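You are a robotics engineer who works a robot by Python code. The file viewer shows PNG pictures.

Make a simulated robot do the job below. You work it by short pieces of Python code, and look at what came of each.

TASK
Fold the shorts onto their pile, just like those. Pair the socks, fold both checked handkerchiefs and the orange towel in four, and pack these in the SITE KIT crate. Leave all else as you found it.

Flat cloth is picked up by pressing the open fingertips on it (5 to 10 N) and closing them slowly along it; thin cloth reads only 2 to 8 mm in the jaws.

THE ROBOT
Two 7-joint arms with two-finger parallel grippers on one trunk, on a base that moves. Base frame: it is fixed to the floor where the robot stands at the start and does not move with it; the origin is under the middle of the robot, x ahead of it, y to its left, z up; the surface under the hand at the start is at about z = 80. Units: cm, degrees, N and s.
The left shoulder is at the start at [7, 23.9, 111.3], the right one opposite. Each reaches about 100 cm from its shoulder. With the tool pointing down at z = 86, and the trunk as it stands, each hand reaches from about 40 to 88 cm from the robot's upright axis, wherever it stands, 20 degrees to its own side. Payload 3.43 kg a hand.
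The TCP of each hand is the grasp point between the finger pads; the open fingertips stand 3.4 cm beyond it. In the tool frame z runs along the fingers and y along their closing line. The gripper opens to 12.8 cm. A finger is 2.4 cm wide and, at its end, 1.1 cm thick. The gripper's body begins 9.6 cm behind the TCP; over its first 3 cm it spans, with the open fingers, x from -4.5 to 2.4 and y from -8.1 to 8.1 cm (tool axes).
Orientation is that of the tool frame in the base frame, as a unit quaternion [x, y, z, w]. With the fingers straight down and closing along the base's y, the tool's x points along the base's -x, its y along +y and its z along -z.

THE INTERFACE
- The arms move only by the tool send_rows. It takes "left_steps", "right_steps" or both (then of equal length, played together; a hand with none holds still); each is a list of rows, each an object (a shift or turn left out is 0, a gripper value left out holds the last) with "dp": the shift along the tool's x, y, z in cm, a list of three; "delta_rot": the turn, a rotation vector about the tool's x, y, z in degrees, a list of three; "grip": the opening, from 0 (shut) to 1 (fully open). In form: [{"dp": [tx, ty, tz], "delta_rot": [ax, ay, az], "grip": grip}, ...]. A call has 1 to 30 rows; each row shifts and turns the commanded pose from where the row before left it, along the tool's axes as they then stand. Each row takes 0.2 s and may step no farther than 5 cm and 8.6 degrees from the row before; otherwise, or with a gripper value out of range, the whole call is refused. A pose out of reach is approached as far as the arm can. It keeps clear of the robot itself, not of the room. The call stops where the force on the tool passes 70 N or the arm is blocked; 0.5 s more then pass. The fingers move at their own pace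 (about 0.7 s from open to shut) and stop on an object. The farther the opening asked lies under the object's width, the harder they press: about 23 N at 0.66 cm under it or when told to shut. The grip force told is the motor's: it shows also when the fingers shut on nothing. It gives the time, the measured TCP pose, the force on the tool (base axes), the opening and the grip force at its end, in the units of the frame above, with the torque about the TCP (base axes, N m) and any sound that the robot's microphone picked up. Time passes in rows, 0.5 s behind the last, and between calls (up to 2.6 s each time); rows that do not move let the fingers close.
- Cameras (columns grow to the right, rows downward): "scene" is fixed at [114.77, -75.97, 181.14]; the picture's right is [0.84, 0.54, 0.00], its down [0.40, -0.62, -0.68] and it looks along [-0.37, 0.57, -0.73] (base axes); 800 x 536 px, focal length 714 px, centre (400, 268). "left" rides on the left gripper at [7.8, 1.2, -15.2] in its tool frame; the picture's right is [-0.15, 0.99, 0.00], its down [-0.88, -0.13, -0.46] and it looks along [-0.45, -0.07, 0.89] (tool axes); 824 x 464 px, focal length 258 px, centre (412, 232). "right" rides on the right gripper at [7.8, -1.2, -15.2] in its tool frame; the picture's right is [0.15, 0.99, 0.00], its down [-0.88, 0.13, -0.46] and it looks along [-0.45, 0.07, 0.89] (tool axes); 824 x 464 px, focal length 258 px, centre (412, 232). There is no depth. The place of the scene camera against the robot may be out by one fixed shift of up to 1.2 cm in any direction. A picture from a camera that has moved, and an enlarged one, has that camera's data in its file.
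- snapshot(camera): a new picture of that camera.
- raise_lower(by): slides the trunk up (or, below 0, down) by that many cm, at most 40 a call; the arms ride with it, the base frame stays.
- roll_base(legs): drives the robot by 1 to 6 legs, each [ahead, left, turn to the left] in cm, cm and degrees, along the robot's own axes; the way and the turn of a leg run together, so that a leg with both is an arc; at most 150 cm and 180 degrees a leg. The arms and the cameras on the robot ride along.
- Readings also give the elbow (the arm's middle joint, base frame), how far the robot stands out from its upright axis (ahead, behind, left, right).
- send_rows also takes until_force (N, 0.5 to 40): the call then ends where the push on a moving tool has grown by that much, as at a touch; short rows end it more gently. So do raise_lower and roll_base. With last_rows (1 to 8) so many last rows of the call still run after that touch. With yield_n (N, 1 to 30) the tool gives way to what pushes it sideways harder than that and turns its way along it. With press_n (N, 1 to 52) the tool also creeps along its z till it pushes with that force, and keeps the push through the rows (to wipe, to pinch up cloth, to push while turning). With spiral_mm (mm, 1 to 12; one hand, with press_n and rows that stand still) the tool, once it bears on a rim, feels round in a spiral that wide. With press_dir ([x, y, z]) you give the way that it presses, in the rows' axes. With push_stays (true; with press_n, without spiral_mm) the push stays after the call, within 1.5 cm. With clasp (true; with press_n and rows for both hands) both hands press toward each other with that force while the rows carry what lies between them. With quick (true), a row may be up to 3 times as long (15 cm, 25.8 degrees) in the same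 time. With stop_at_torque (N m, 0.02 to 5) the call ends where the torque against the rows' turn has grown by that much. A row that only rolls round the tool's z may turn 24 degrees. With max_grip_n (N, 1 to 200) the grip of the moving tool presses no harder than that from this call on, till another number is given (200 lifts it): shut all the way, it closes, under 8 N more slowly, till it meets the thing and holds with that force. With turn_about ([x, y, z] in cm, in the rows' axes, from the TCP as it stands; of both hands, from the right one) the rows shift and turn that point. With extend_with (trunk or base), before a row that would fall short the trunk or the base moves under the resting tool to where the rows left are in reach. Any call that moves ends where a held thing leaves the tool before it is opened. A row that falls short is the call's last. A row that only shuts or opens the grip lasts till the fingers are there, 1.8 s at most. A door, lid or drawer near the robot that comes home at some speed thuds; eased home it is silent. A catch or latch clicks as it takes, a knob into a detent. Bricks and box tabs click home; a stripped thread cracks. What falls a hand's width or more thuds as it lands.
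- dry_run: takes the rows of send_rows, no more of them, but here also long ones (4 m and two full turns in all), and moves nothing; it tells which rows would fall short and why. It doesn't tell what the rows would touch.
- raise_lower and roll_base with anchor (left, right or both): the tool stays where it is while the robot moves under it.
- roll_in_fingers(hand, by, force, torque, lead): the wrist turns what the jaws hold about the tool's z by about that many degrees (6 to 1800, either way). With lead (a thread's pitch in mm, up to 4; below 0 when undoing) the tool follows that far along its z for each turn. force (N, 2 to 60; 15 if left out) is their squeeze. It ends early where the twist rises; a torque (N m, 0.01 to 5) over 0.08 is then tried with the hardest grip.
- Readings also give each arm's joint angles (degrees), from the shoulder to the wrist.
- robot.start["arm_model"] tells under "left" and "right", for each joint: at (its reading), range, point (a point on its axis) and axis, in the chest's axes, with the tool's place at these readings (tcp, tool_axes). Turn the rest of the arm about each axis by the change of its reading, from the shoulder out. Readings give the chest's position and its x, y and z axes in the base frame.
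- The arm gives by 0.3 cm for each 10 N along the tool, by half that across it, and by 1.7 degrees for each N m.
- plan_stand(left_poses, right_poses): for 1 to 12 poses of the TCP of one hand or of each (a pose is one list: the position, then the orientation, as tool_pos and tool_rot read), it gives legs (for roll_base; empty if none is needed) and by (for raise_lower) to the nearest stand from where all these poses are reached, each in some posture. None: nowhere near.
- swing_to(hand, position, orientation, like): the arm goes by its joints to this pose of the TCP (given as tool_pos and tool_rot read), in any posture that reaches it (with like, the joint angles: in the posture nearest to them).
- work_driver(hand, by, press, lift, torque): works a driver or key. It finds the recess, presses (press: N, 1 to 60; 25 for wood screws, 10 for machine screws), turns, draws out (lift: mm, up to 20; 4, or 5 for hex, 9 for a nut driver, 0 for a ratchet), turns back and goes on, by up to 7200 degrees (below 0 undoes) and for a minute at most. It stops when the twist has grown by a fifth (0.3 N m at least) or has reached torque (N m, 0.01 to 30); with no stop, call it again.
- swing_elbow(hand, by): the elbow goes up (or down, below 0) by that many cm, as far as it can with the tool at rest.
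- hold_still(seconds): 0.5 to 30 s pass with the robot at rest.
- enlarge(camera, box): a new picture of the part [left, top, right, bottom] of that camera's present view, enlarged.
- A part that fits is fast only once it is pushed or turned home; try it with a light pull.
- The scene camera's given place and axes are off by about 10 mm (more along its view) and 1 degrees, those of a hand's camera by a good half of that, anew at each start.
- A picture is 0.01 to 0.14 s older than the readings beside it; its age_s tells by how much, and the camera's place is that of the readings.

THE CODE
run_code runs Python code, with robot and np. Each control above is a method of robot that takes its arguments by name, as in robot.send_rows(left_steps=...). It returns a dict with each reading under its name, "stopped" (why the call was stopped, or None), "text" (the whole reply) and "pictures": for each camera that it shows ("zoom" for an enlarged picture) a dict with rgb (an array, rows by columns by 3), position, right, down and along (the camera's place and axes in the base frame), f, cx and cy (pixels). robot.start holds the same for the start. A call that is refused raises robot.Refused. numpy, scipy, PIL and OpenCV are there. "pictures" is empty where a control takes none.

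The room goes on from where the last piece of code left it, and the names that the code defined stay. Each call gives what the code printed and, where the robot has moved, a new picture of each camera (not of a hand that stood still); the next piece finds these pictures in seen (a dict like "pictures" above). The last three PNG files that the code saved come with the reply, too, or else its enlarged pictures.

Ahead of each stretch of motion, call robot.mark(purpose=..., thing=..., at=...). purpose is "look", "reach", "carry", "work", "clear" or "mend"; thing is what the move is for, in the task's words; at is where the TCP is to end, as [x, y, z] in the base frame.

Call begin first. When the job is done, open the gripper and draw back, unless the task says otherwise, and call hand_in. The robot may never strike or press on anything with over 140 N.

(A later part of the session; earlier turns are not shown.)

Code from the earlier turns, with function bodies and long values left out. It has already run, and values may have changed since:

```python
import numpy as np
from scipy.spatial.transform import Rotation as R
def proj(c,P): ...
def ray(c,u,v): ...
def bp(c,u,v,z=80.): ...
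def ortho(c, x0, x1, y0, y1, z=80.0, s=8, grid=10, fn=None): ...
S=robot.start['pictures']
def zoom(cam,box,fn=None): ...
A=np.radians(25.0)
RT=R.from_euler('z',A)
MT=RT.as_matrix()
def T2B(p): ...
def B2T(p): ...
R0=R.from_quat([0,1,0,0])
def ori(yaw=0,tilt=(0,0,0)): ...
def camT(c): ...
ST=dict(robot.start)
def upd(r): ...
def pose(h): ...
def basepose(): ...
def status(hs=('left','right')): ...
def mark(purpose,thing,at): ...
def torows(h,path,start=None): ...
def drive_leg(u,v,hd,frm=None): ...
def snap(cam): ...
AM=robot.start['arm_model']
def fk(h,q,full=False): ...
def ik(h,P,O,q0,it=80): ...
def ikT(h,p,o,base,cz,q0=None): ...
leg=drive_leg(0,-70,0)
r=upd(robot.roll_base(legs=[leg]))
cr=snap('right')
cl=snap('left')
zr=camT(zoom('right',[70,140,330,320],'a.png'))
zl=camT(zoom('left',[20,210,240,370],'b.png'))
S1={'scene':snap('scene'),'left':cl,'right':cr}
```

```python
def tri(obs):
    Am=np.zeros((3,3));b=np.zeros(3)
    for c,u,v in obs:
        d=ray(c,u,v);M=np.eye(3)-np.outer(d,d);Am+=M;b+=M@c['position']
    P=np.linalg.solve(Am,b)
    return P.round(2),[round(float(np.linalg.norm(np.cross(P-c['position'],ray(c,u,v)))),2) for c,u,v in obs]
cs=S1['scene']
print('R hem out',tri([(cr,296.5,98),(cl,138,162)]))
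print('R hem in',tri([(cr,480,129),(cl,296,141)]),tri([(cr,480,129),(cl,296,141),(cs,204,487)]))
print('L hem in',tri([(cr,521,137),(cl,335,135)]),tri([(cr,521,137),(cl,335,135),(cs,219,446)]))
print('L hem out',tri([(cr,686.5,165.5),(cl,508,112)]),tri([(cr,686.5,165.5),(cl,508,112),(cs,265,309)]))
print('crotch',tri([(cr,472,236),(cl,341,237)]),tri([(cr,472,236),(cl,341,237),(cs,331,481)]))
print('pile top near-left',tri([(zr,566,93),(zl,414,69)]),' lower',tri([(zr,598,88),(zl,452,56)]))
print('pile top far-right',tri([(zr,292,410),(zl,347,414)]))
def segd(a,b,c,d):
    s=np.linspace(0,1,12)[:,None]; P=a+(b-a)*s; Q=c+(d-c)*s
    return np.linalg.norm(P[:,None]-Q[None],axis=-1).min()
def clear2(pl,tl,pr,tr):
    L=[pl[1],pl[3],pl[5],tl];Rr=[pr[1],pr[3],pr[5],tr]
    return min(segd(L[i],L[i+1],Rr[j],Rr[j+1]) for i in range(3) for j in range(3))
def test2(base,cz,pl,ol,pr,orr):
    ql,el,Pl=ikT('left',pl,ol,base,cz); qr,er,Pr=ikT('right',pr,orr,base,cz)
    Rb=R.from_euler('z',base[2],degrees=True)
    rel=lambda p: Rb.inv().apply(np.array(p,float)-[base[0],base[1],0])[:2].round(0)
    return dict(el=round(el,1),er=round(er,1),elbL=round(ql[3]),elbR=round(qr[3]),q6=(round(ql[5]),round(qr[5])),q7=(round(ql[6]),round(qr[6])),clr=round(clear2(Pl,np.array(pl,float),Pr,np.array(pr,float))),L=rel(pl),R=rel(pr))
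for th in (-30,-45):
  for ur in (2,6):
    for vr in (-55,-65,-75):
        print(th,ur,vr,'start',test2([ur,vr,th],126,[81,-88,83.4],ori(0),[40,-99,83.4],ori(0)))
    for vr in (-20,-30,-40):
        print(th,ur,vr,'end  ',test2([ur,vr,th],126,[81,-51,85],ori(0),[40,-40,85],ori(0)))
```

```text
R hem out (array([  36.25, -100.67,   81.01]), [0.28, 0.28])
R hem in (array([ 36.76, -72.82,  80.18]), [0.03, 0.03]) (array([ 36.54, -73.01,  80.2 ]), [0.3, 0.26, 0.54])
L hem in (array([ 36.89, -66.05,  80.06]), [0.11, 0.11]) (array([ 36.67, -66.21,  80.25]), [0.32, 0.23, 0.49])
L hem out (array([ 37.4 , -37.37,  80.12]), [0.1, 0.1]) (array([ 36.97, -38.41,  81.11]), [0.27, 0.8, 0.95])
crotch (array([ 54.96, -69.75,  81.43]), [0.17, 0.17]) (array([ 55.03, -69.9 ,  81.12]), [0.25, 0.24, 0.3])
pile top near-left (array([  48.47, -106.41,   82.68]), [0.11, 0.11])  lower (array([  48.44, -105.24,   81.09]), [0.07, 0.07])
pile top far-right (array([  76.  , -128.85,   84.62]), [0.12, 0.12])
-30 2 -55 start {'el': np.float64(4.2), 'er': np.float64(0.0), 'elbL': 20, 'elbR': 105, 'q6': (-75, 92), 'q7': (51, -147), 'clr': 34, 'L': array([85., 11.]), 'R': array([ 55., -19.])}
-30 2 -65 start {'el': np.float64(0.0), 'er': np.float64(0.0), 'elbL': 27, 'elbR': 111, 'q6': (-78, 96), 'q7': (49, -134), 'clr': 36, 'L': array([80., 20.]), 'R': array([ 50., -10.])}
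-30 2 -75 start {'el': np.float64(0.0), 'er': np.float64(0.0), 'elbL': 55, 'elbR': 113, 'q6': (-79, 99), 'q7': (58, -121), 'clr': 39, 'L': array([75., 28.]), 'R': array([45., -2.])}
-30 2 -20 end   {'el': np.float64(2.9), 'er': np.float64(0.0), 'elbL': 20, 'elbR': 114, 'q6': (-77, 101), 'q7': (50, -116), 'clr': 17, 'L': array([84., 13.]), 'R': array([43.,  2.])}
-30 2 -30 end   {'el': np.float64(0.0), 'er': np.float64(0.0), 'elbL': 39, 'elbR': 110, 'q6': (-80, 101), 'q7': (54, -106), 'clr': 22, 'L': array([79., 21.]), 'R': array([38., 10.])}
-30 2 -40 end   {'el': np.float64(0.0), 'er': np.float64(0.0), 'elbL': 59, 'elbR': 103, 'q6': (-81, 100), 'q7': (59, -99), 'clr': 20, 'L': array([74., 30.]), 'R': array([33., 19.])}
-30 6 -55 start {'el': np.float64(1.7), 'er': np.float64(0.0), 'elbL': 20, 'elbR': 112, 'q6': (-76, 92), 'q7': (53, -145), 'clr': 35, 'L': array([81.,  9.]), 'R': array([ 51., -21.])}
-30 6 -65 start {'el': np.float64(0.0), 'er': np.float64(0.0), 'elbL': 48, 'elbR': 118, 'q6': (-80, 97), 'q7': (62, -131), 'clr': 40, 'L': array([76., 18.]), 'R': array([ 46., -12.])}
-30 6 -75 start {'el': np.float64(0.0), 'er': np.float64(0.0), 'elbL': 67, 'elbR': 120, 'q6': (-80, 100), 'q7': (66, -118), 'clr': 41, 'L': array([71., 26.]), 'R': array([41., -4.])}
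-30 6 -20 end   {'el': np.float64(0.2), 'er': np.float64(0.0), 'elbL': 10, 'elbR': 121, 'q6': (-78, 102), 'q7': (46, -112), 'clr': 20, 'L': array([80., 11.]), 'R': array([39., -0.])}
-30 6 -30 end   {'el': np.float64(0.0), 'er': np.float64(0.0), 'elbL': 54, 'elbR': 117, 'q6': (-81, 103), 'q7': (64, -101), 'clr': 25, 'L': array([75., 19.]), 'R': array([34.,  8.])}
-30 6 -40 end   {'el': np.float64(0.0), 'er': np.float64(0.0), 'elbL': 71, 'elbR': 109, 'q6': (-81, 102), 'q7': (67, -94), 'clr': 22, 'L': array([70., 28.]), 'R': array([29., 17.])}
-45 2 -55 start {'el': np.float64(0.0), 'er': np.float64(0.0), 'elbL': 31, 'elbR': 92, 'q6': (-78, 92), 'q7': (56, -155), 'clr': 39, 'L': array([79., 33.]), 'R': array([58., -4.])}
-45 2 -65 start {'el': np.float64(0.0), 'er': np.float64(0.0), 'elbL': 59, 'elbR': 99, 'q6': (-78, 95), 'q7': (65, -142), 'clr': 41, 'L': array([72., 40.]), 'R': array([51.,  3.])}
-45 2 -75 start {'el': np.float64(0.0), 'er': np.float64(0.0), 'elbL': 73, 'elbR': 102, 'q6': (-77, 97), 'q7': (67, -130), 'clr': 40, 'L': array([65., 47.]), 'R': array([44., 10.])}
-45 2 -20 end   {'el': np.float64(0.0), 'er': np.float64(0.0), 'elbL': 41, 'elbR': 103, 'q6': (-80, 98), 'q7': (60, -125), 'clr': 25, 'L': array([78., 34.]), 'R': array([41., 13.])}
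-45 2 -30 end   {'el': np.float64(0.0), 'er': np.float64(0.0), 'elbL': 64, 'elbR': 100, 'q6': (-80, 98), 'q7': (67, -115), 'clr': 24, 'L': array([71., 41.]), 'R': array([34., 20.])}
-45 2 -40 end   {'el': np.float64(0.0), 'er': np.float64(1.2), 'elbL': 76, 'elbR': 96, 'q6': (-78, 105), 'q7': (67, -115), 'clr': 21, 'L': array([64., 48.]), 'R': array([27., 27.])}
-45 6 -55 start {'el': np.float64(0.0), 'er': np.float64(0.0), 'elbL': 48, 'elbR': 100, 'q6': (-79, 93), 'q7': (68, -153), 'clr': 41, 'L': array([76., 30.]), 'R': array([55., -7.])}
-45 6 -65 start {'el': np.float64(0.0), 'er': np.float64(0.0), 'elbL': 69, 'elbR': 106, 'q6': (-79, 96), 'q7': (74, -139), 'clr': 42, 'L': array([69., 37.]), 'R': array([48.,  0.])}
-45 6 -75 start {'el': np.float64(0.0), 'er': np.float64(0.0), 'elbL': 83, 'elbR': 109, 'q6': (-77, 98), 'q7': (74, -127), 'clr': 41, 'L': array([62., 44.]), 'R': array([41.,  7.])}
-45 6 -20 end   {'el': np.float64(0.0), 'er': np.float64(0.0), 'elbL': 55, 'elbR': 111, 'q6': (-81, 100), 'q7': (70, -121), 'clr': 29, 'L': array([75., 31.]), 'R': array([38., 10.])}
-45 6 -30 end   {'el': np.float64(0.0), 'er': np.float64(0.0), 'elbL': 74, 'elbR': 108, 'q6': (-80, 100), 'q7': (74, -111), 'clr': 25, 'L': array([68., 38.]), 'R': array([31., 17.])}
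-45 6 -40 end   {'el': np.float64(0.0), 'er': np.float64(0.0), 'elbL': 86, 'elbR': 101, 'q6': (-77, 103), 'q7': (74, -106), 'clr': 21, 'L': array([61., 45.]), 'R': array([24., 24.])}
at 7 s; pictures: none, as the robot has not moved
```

```python
from scipy.interpolate import PchipInterpolator
from scipy.spatial.transform import Slerp
GR={'left':1.0,'right':1.0}
OPEN=12.82
def W(p=None,o=None,w=None): return (p,o,w)   # w: opening in cm
def plan(wp,speed=4.0,aspeed=7.0,nmin=2,starts=None,ease=True):
    hs=list(wp); K={}
    for h in hs:
        p,o=pose(h) if starts is None else starts[h]; g=GR[h]; P=[p];O=[o];G=[g]
        for q,oq,w in wp[h]:
            P.append(P[-1] if q is None else np.asarray(q,float)); O.append(O[-1] if oq is None else oq); G.append(G[-1] if w is None else min(1.,w/OPEN))
        K[h]=(np.array(P),O,np.array(G))
    n=len(K[hs[0]][0]); dt=[]
    for i in range(n-1):
        dt.append(max(0.6,*[max(np.linalg.norm(K[h][0][i+1]-K[h][0][i])/speed,np.degrees((K[h][1][i].inv()*K[h][1][i+1]).magnitude())/aspeed) for h in hs]))
    t=np.r_[0,np.cumsum(dt)]; N=max(nmin,int(np.ceil(t[-1]))+(1 if ease else 0))
    while True:
        w=np.ones(N)
        if ease and N>=4: w[0]=w[-1]=.5
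        ts=np.minimum(np.cumsum(w)/w.sum()*t[-1],t[-1]); out={}; ok=True
        for h in hs:
            P,O,G=K[h]; pp=PchipInterpolator(t,P)(ts); oo=Slerp(t,R.concatenate(O))(ts); gg=np.interp(ts,t,G)
            chg=np.ptp(G)>1e-6
            out[h]=[(pp[i],oo[i],gg[i] if chg else None) for i in range(N)]
            for r_ in torows(h,out[h],(P[0],O[0])):
                if np.linalg.norm(r_['dp'])>4.9 or np.linalg.norm(r_['delta_rot'])>8.4: ok=False
        if ok: return out
        N+=1
def play(paths,verbose=True,**kw):
    N=len(next(iter(paths.values()))); i=0; r=None
    nch=int(np.ceil(N/30)); sz=int(np.ceil(N/nch))
    while i<N:
        args={h+'_steps':torows(h,paths[h][i:i+sz]) for h in paths}
        r=upd(robot.send_rows(**args,**kw))
        for h in paths:
            gs=[x[2] for x in paths[h][i:i+sz] if x[2] is not None]
            if gs: GR[h]=gs[-1]
        extra=[l for l in r['text'].split('\n') if not l.startswith(('time','left_','right_','trunk','robot x','stands','chest'))]
        if extra and verbose: print('NOTE',extra)
        if r['stopped']: print('STOPPED',r['stopped']); break
        i+=sz
    return r
def dry(paths):
    N=len(next(iter(paths.values()))); k=int(np.ceil(N/30)); idx=sorted(set(list(range(k-1,N,k))+[N-1]))[-30:]
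    return robot.dry_run(**{h+'_steps':torows(h,[paths[h][i] for i in idx]) for h in paths})['text']
def go(left=None,right=None,speed=4.0,aspeed=7.0,nmin=2,check=True,**kw):
    wp={h:w for h,w in (('left',left),('right',right)) if w}
    paths=plan(wp,speed,aspeed,nmin)
    if check:
        tx=dry(paths)
        if 'short' in tx and 'No row' not in tx and 'no row' not in tx: print('DRY:',tx); raise RuntimeError('dry run')
    return play(paths,**kw)
def drive(u,v,hd,**kw):
    r=upd(robot.roll_base(legs=[drive_leg(u,v,hd)],**kw))
    if r['stopped']: print('STOPPED',r['stopped'])
    return r
mark('reach','shorts',[40,-98,92])
drive(5,-64,-40); status()
pp=plan({'left':[W([80.5,-87.5,93],ori(0),5.5)],'right':[W([39.5,-98.3,93],ori(0),5.5)]})
print(len(pp['left']),dry(pp))
```

```text
left p [ 46.62 -78.32 110.94] z [-0.  0. -1.] y [ 0.64  0.77 -0.  ] open 12.82 gf 0.1 F [0.  0.5 0.7] q [91.9, 40.1, -75.4, 136.1, 102.4, -99.9, 97.2] elb [ 68. -53. 128.]
right p [  28.66 -101.28  108.31] z [-0.  0. -1.] y [ 0.64  0.77 -0.  ] open 12.82 gf 0.1 F [-0.1 -0.3 -0.4] q [75.2, 31.5, -60.8, 134.1, -84.3, 114.1, -79.3] elb [  11. -126.  118.]
base [  4.7 -64.1 -40. ] chest z 126.27 t 8.9 stopped None
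11 every row is in reach
at 9 s; pictures: scene, right, left
```

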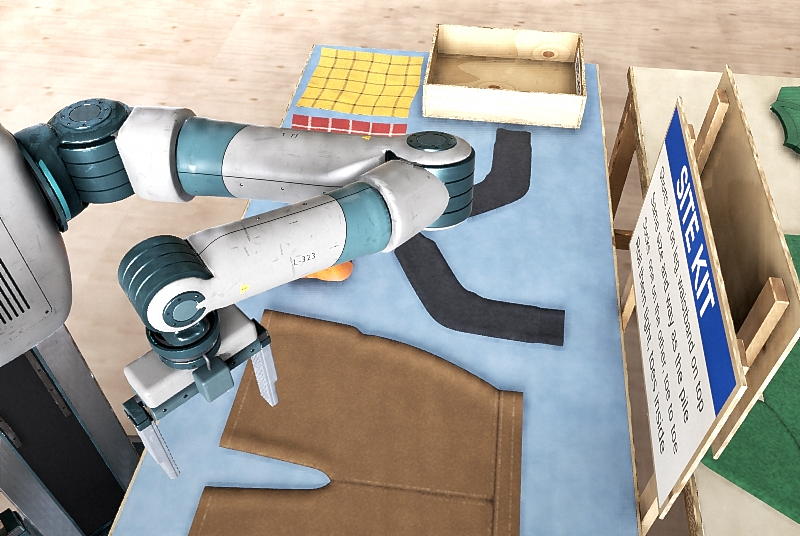

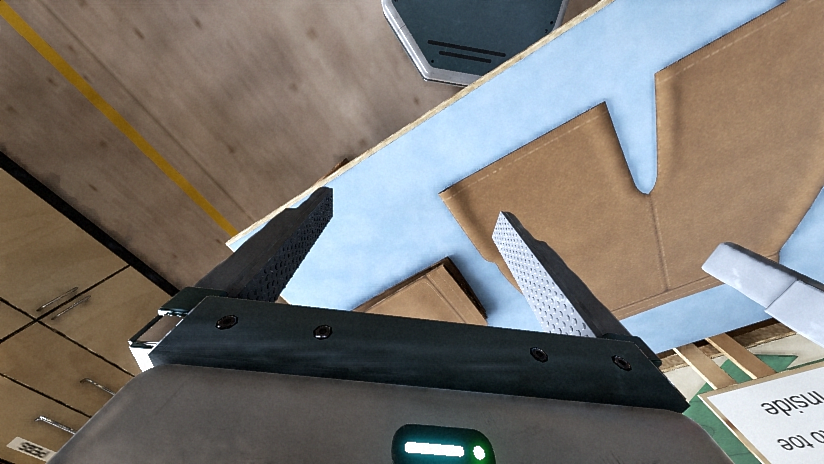

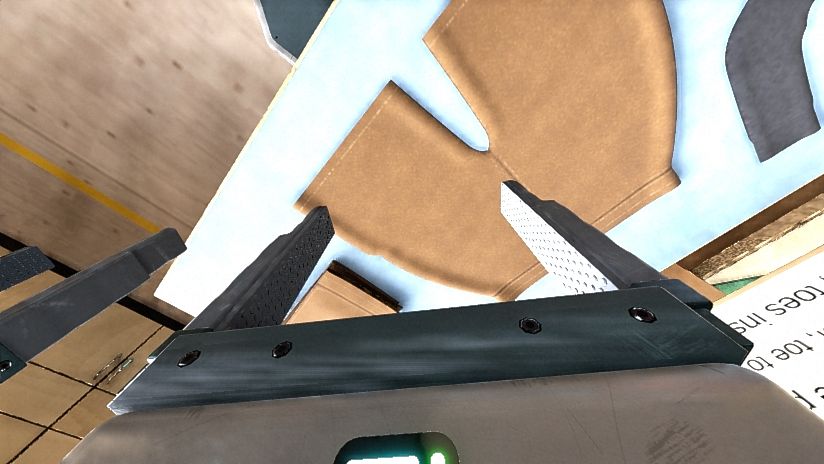

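```python
c=camT(seen['right']); print('leg foot',bp(c,345,163,0).round(1))
def go(left=None,right=None,speed=4.0,aspeed=7.0,nmin=2,check=True,**kw):
    wp={h:w for h,w in (('left',left),('right',right)) if w}
    paths=plan(wp,speed,aspeed,nmin)
    if check:
        tx=dry(paths)
        if 'every row is in reach' not in tx or 'short' in tx: print('DRY:',tx); raise RuntimeError('dry run')
    return play(paths,**kw)
go(left=[W([80.5,-87.5,91],ori(0),5.5)],right=[W([39.5,-98.3,91],ori(0),5.5)])
status()
cl=snap('left');cr=snap('right')
ortho(cl,65,95,-105,-70,z=80.8,s=24,grid=5,fn='a.png');ortho(cr,25,55,-115,-80,z=80.8,s=24,grid=5,fn='b.png')
```

```text
leg foot [  27.7 -138.     0. ]
NOTE ["left joints allow a turn about the tool's z of: [240.0, -100.0]", "right joints allow a turn about the tool's z of: [310.0, -40.0]"]
left p [ 80.45 -87.4   91.05] z [-0.  0. -1.] y [0. 1. 0.] open 5.51 gf 0.1 F [-2.4 -1.2 -1. ] q [76.5, 35.5, -82.7, 69.2, 80.0, -85.5, 73.1] elb [ 67. -56. 118.]
right p [ 39.46 -98.23  91.07] z [-0.    0.01 -1.  ] y [-0.    1.    0.01] open 5.51 gf 0.0 F [0.1 0.5 1.5] q [74.6, 23.4, -90.3, 115.6, -105.6, 90.1, -127.7] elb [  16. -123.  116.]
base [  4.7 -64.1 -40. ] chest z 126.35 t 12.7 stopped None
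at 13 s; pictures: scene, right, left, a.png, b.png
```

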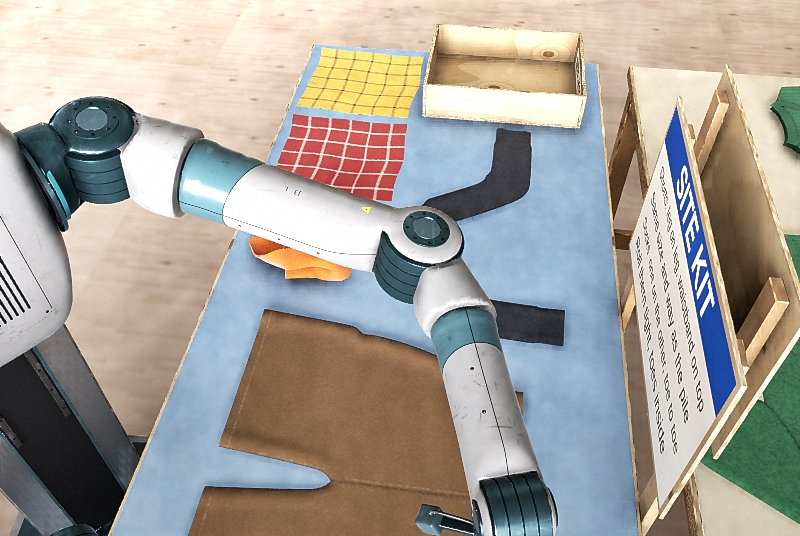

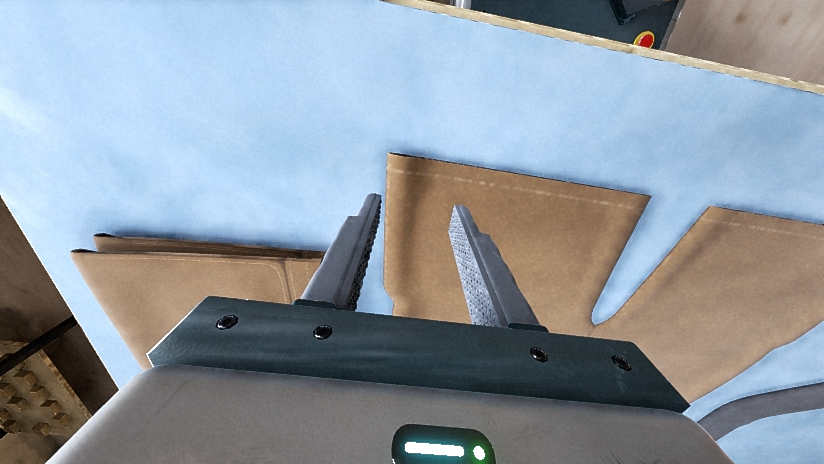

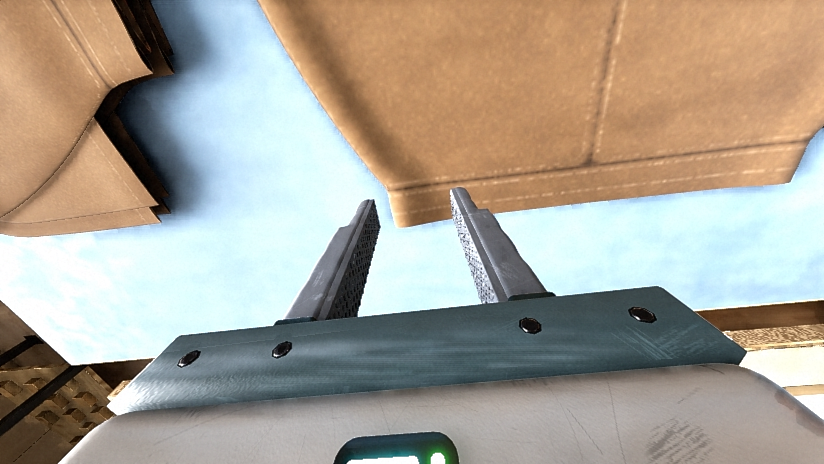

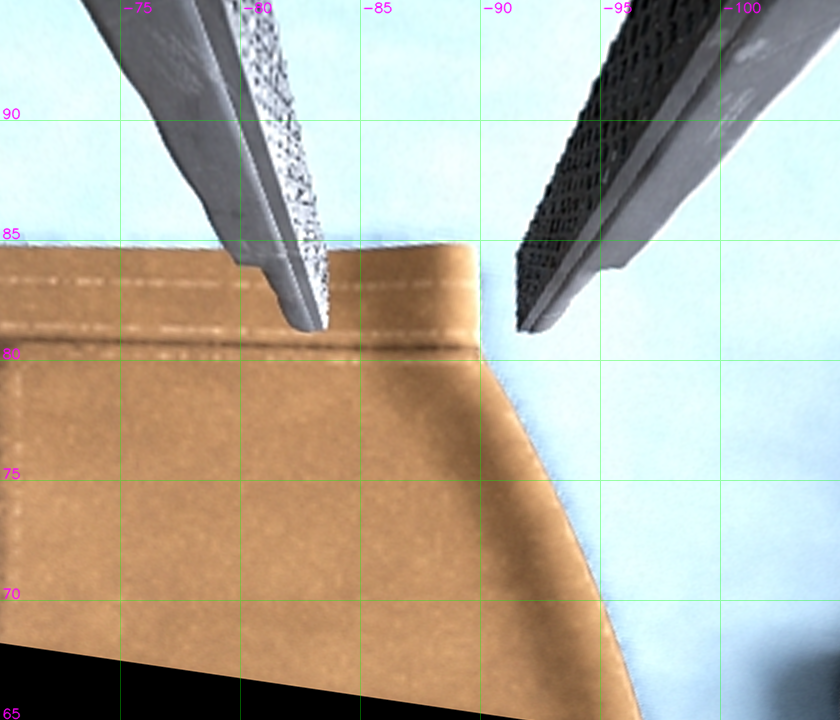

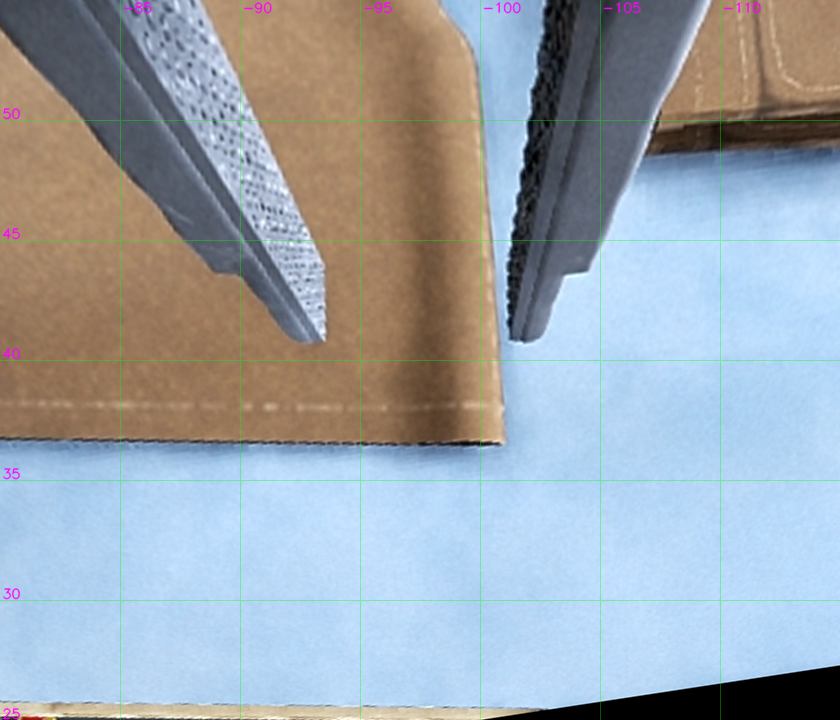

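```python
mark('reach','shorts',[39,-98.5,83.6])
go(left=[W([82.3,-87.5,84.9])],right=[W([39,-98.5,84.9])],speed=2.5)
def still(n): return [{'dp':[0,0,0]} for _ in range(n)]
def show(r):
    extra=[l for l in r['text'].split('\n') if not l.startswith(('time','left_','right_','trunk','robot x','stands','chest','left joints','right joints'))]
    if extra: print('NOTE',extra)
r=upd(robot.send_rows(left_steps=still(6),right_steps=still(6),press_n=8)); show(r); status()
zoom('left',[330,140,530,252],'a.png');zoom('right',[320,140,520,252],'b.png')
```

```text
NOTE ["left joints allow a turn about the tool's z of: [240.0, -100.0]", "right joints allow a turn about the tool's z of: [320.0, -50.0]"]
left p [ 82.32 -87.55  83.68] z [-0.    0.01 -1.  ] y [-0.    1.    0.01] open 5.51 gf 0.3 F [-3.9 -1.2 10. ] q [71.2, 31.1, -82.5, 57.5, 77.5, -79.7, 66.3] elb [ 66. -59. 114.]
right p [ 38.93 -98.53  84.22] z [-0.    0.01 -1.  ] y [-0.    1.    0.01] open 5.51 gf 0.0 F [0.3 0.1 1.6] q [69.2, 23.7, -94.2, 111.9, -112.4, 85.5, -130.1] elb [  15. -122.  112.]
base [  4.7 -64.1 -40. ] chest z 126.37 t 15.7 stopped None
at 16 s; pictures: scene, right, left, a.png, b.png
```

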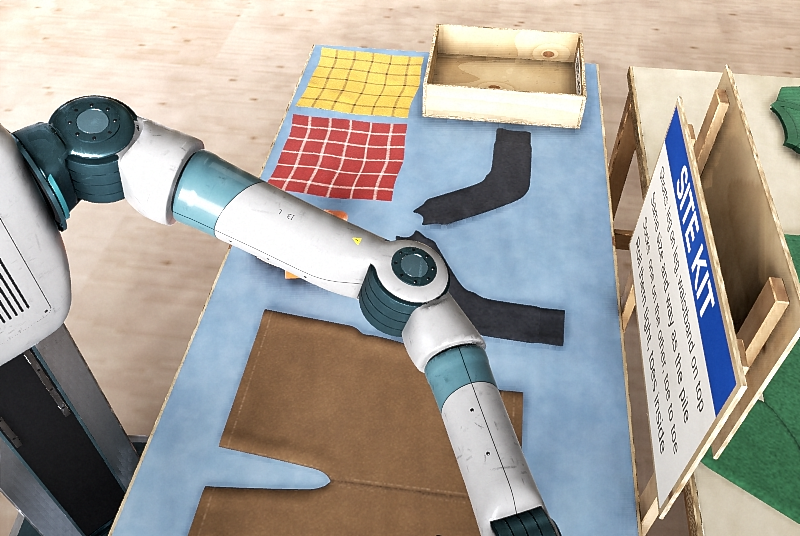

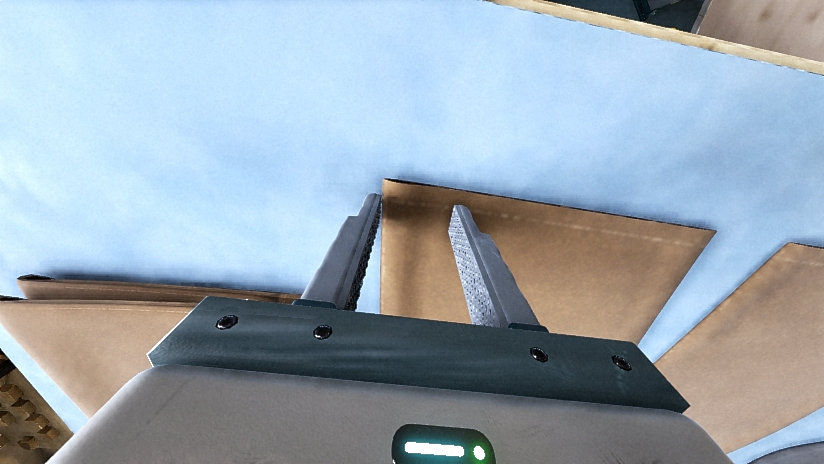

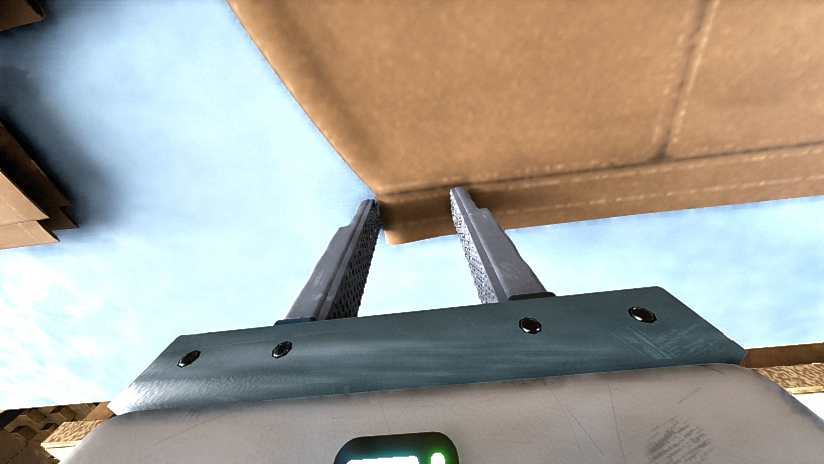

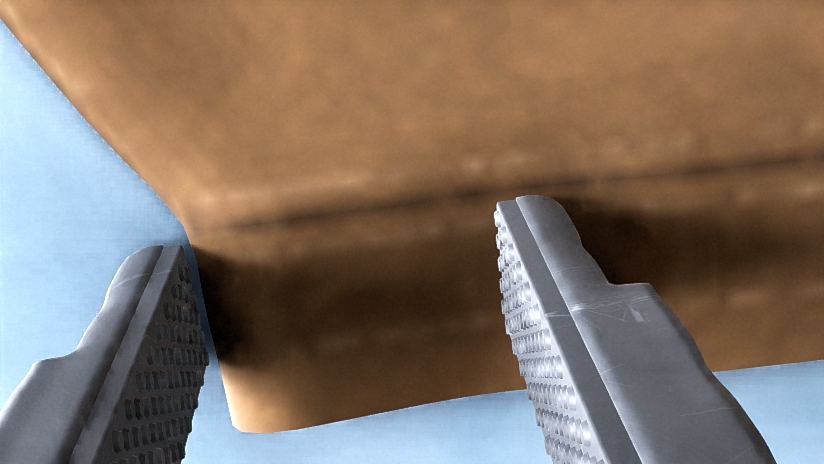

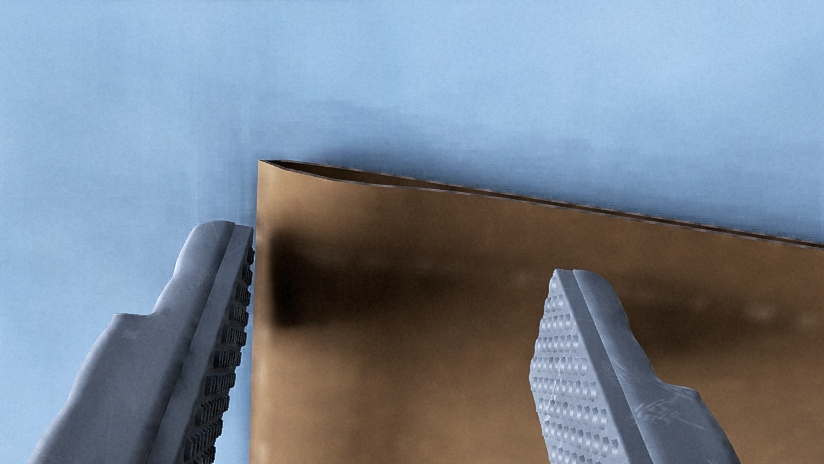

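```python
def pinch(h,w0=None,press=8,npre=4,rate=0.5,npost=2,**kw):
    g0=GR[h]; n=max(3,int(np.ceil(g0*OPEN/rate)))
    n=min(n,30-npre-npost)
    rows=still(npre)+[{'dp':[0,0,0],'grip':float(g0*(1-(i+1)/n))} for i in range(n)]+still(npost)
    r=upd(robot.send_rows(**{h+'_steps':rows},press_n=press,**kw)); GR[h]=0.; show(r)
    if r['stopped']: print('STOPPED',r['stopped'])
    return r
pinch('right',npre=5); status(['right'])
pinch('left',npre=1); status(['left'])
zoom('left',[330,140,530,252],'a.png');zoom('right',[320,140,520,252],'b.png')
```

```text
right p [ 38.97 -98.52  83.6 ] z [ 0.  0. -1.] y [-0.  1.  0.] open 0.43 gf 4.1 F [ 1.1 -0.7  7.6] q [68.8, 23.5, -94.6, 111.4, -113.1, 85.0, -130.3] elb [  15. -122.  111.]
base [  4.7 -64.1 -40. ] chest z 126.36 t 24.4 stopped None
left p [ 82.31 -87.48  83.72] z [ 0.  0. -1.] y [0. 1. 0.] open 0.9 gf 23.3 F [-3.9  0.4  8. ] q [71.0, 31.5, -82.2, 58.0, 77.3, -79.5, 66.4] elb [ 66. -58. 114.]
base [  4.7 -64.1 -40. ] chest z 126.36 t 29.2 stopped None
at 29 s; pictures: scene, right, left, a.png, b.png
```

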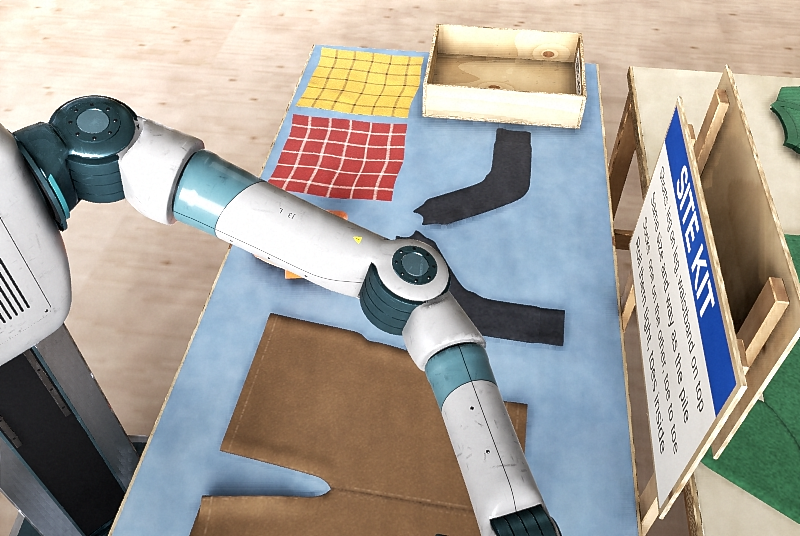

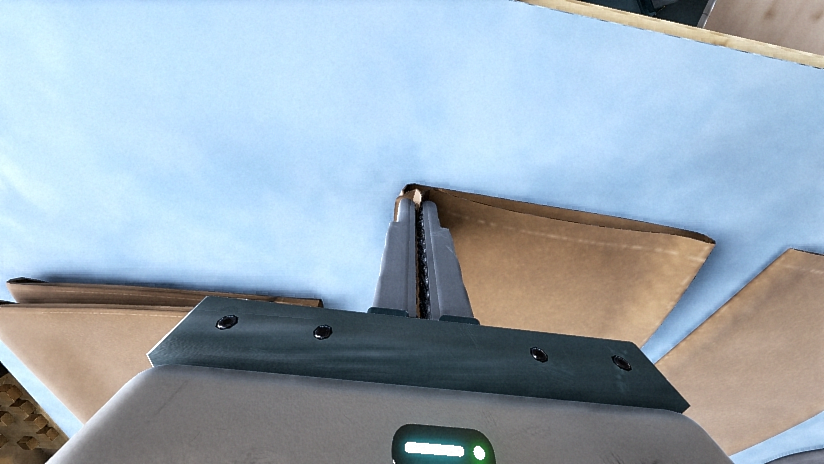

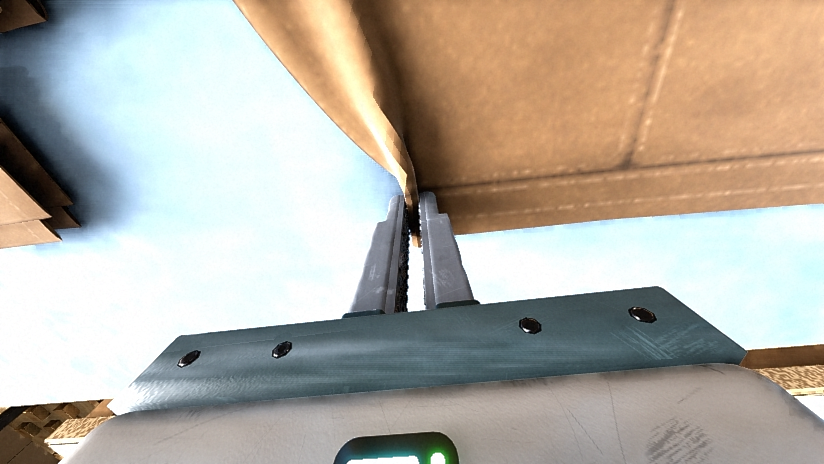

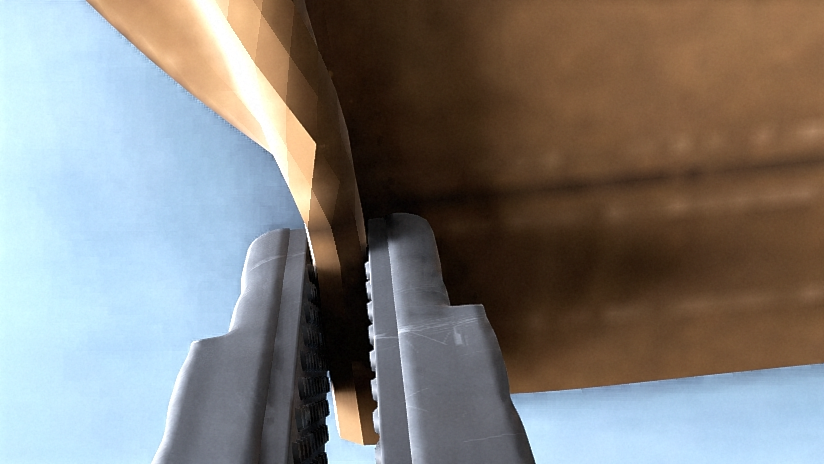

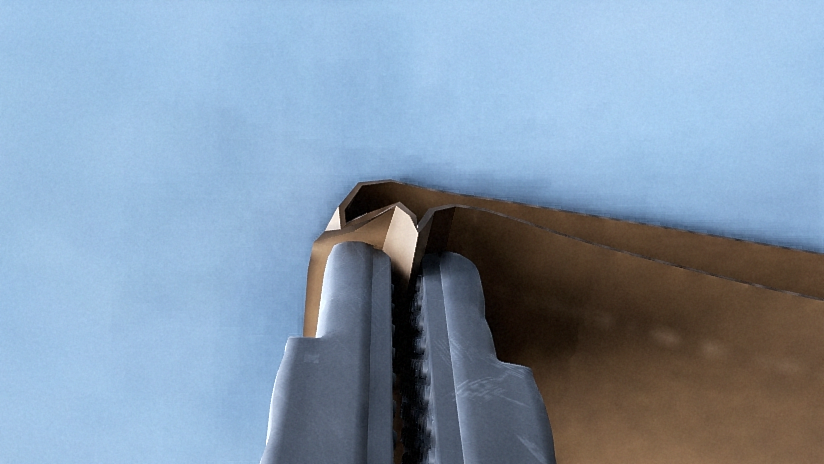

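```python
status()
cs=snap('scene'); cl=snap('left'); cr=snap('right')
ortho(cs,28,92,-85,-30,z=80.5,s=12,grid=5,fn='a.png')
ortho(cl,60,95,-100,-45,z=80.5,s=14,grid=5,fn='b.png')
ortho(cr,28,62,-105,-45,z=80.5,s=14,grid=5,fn='c.png')
```

```text
left p [ 82.31 -87.48  83.72] z [ 0.  0. -1.] y [0. 1. 0.] open 0.9 gf 23.3 F [-3.9  0.4  8. ] q [71.0, 31.5, -82.2, 58.0, 77.3, -79.5, 66.4] elb [ 66. -58. 114.]
right p [ 38.98 -98.51  83.61] z [ 0.  0. -1.] y [-0.  1.  0.] open 0.4 gf 4.3 F [ 0.6 -0.6  7.3] q [68.8, 23.5, -94.6, 111.4, -113.1, 85.0, -130.3] elb [  15. -122.  111.]
base [  4.7 -64.1 -40. ] chest z 126.36 t 29.2 stopped None
at 29 s; pictures: a.png, b.png, c.png
```

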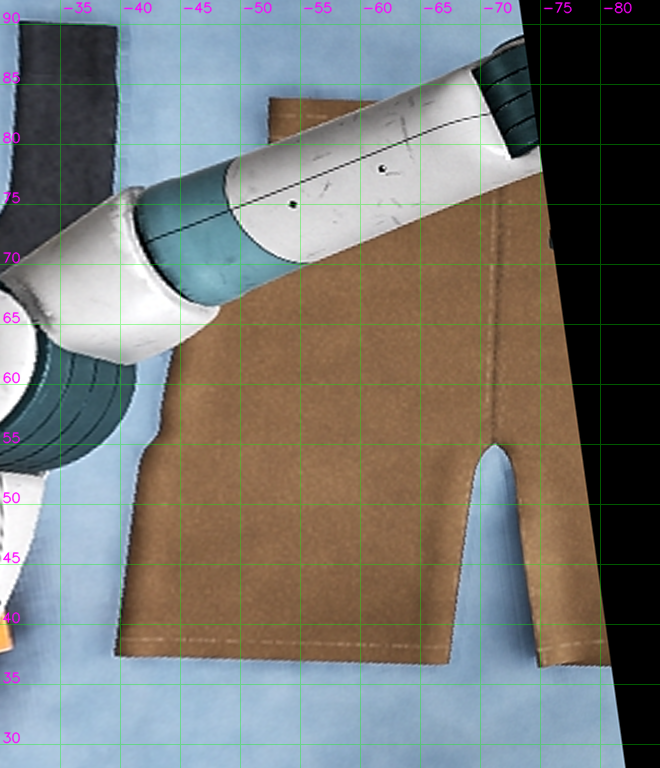

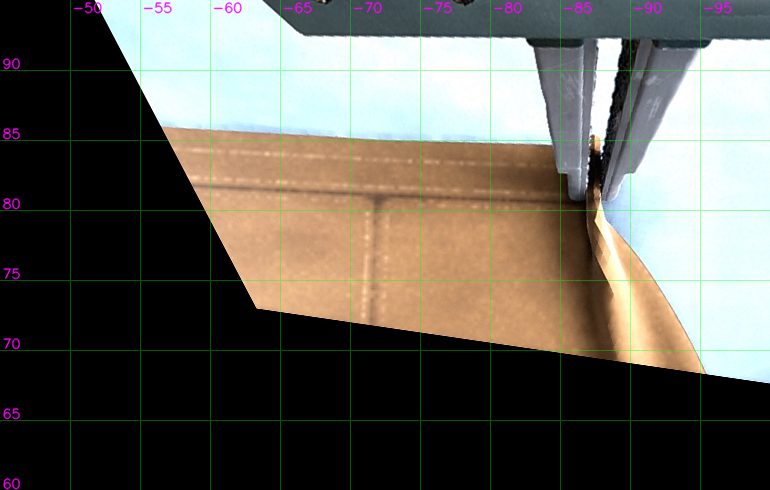

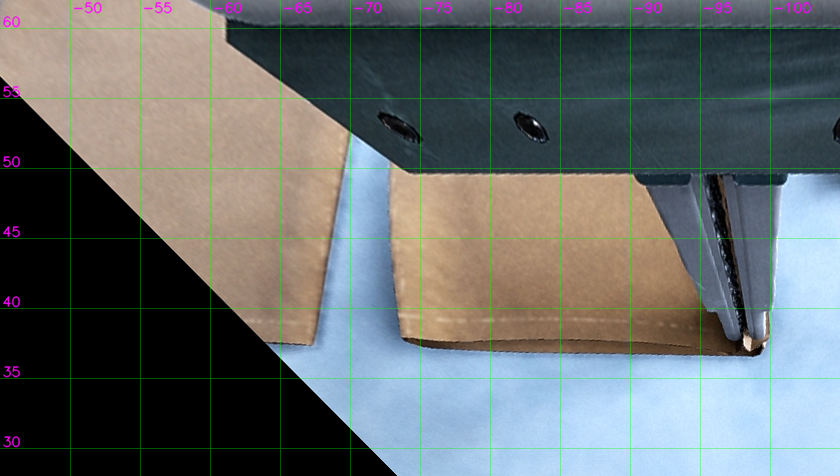

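```python
r=upd(robot.send_rows(right_steps=[{'dp':[0,0,0],'grip':0.0}]*2)); show(r); status(['right'])
```

```text
right p [ 38.98 -98.51  83.61] z [ 0.  0. -1.] y [-0.  1.  0.] open 0.4 gf 4.4 F [ 0.6 -0.7  7.1] q [68.8, 23.5, -94.6, 111.4, -113.1, 85.0, -130.3] elb [  15. -122.  112.]
base [  4.7 -64.1 -40. ] chest z 126.36 t 29.7 stopped None
at 30 s; pictures: scene
```

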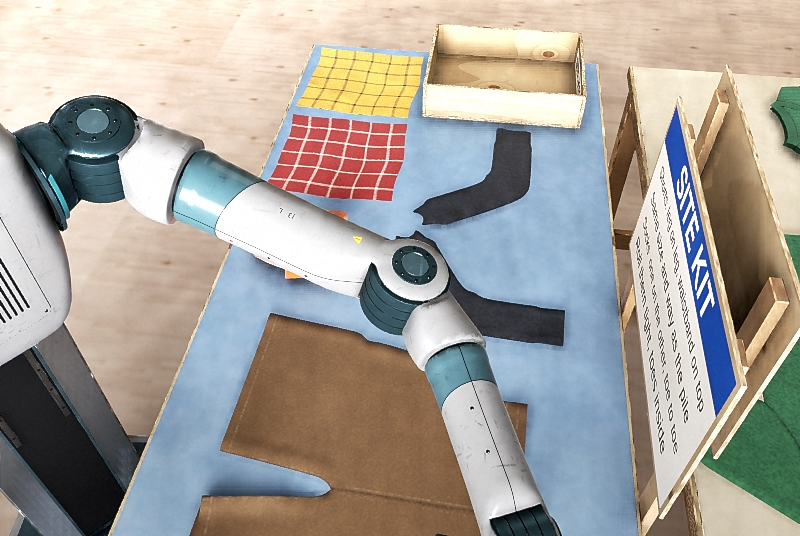

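```python
r=upd(robot.send_rows(right_steps=[{'dp':[0,0,0],'grip':0.0}]*3,max_grip_n=22)); show(r); status(['right'])
```

```text
right p [ 38.98 -98.51  83.61] z [ 0.  0. -1.] y [-0.  1.  0.] open 0.4 gf 4.3 F [ 0.5 -0.7  7.6] q [68.8, 23.5, -94.6, 111.4, -113.1, 85.0, -130.3] elb [  15. -122.  112.]
base [  4.7 -64.1 -40. ] chest z 126.36 t 30.4 stopped None
at 30 s; pictures: scene
```

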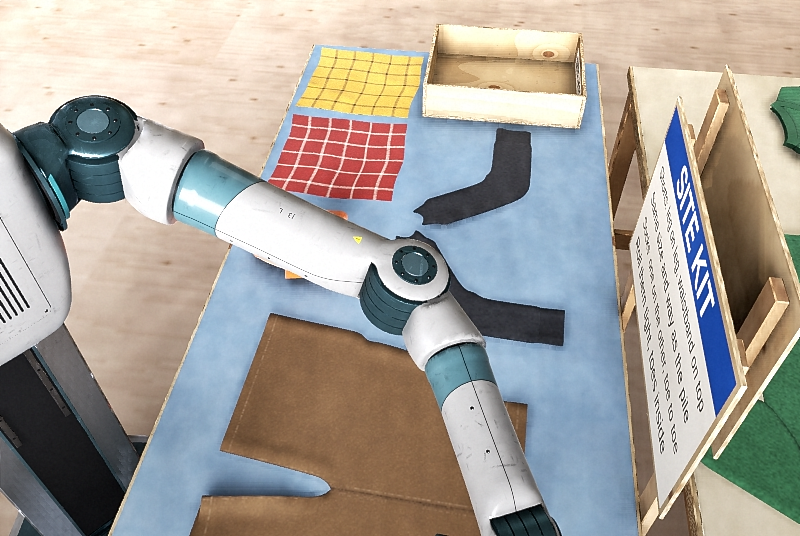

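```python
r=upd(robot.send_rows(right_steps=[{'dp':[0,0,0],'grip':0.055},{'dp':[0,0,0],'grip':0.0},{'dp':[0,0,0],'grip':0.0}],max_grip_n=200)); show(r); status(['right'])
zoom('right',[320,140,520,252],'b.png')
```

```text
right p [ 39.06 -98.55  83.63] z [-0.    0.01 -1.  ] y [-0.    1.    0.01] open 0.25 gf 21.9 F [0.1 0.5 4.9] q [68.8, 23.5, -94.5, 111.2, -112.8, 84.9, -130.6] elb [  15. -122.  112.]
base [  4.7 -64.1 -40. ] chest z 126.36 t 32.9 stopped None
at 33 s; pictures: scene, b.png
```

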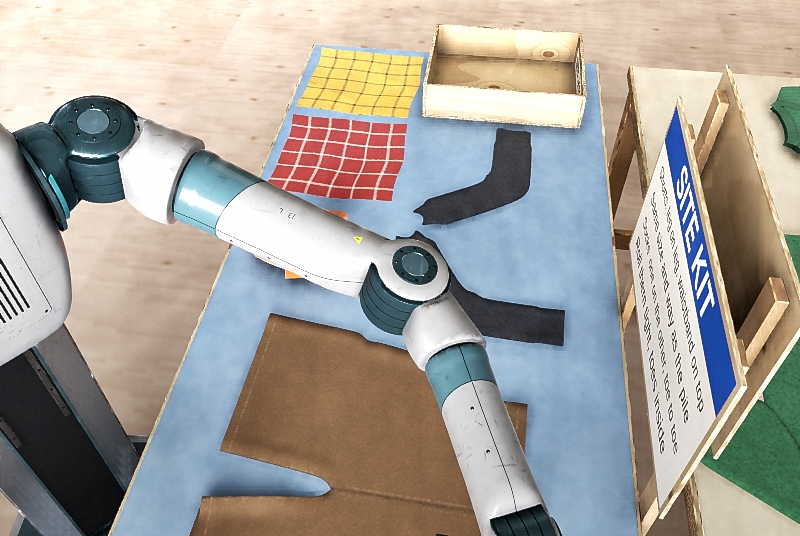

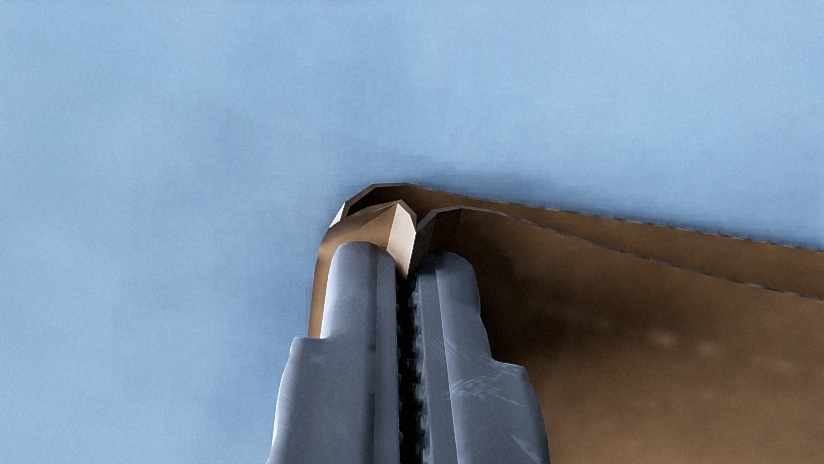

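```python
mark('work','shorts',[39.8,-43.3,85.8])
go(left=[W([82.3,-86.5,87]),W([82.5,-84.0,91.8])],right=[W([39.1,-94,92]),W([39.6,-83.5,105.3])],speed=3)
status()
```

```text
NOTE ["left joints allow a turn about the tool's z of: [240.0, -100.0]", "right joints allow a turn about the tool's z of: [270.0, -60.0]"]
left p [ 82.47 -83.96  91.27] z [-0. -0. -1.] y [-0.  1. -0.] open 0.86 gf 22.4 F [-3.8 -0.6 -1. ] q [74.8, 39.0, -79.7, 69.9, 78.7, -86.3, 69.9] elb [ 67. -53. 118.]
right p [ 39.52 -83.37 104.84] z [-0.    0.01 -1.  ] y [-0.    1.    0.01] open 0.25 gf 22.1 F [ 1.3  0.6 -0.4] q [87.3, 5.0, -84.0, 120.5, -89.6, 96.1, -104.5] elb [  28. -115.  125.]
base [  4.7 -64.1 -40. ] chest z 126.55 t 36.1 stopped None
at 36 s; pictures: scene, right, left
```

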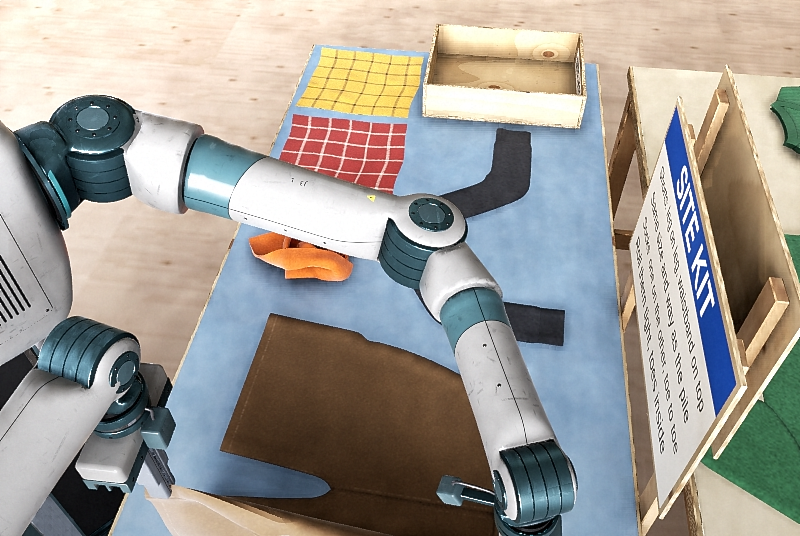

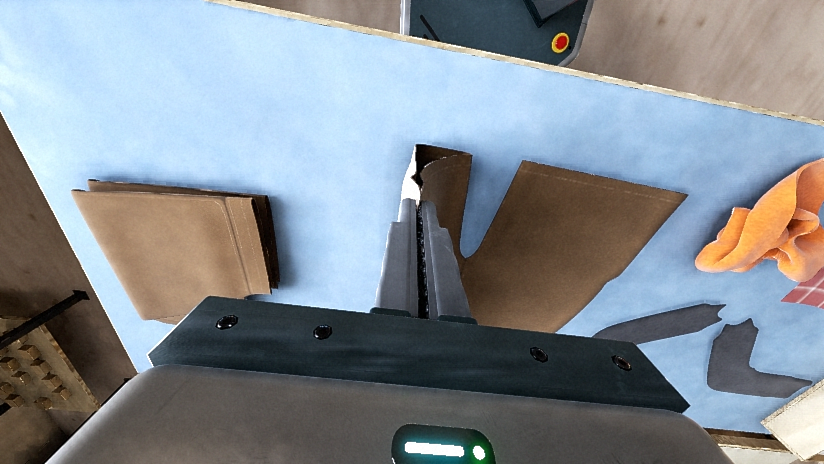

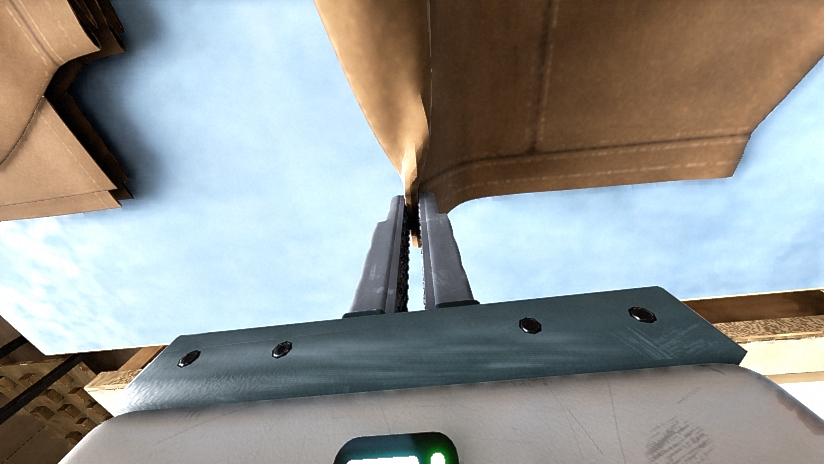

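```python
drive(4.8,-39.3,-40); status()
cs=snap('scene'); cl=snap('left'); cr=snap('right')
ortho(cs,28,92,-85,-30,z=80.5,s=12,grid=5,fn='a.png')
ortho(cl,60,95,-90,-35,z=80.5,s=14,grid=5,fn='b.png')
ortho(cr,28,62,-90,-30,z=80.5,s=14,grid=5,fn='c.png')
```

```text
left p [ 82.33 -58.56  91.3 ] z [-0.   -0.01 -1.  ] y [-0.    1.   -0.01] open 0.86 gf 22.4 F [-3.8 -1.6 -0.8] q [74.8, 39.2, -79.6, 69.9, 78.7, -86.2, 69.8] elb [ 67. -28. 118.]
right p [ 39.28 -57.95 104.86] z [ 0.  0. -1.] y [-0.  1.  0.] open 0.25 gf 22.8 F [1.5 0.3 0.2] q [87.3, 4.8, -84.0, 120.6, -89.6, 96.2, -104.3] elb [ 27. -90. 125.]
base [  4.6 -38.5 -40. ] chest z 126.55 t 38.6 stopped None
at 39 s; pictures: scene, right, left, a.png, b.png, c.png
```

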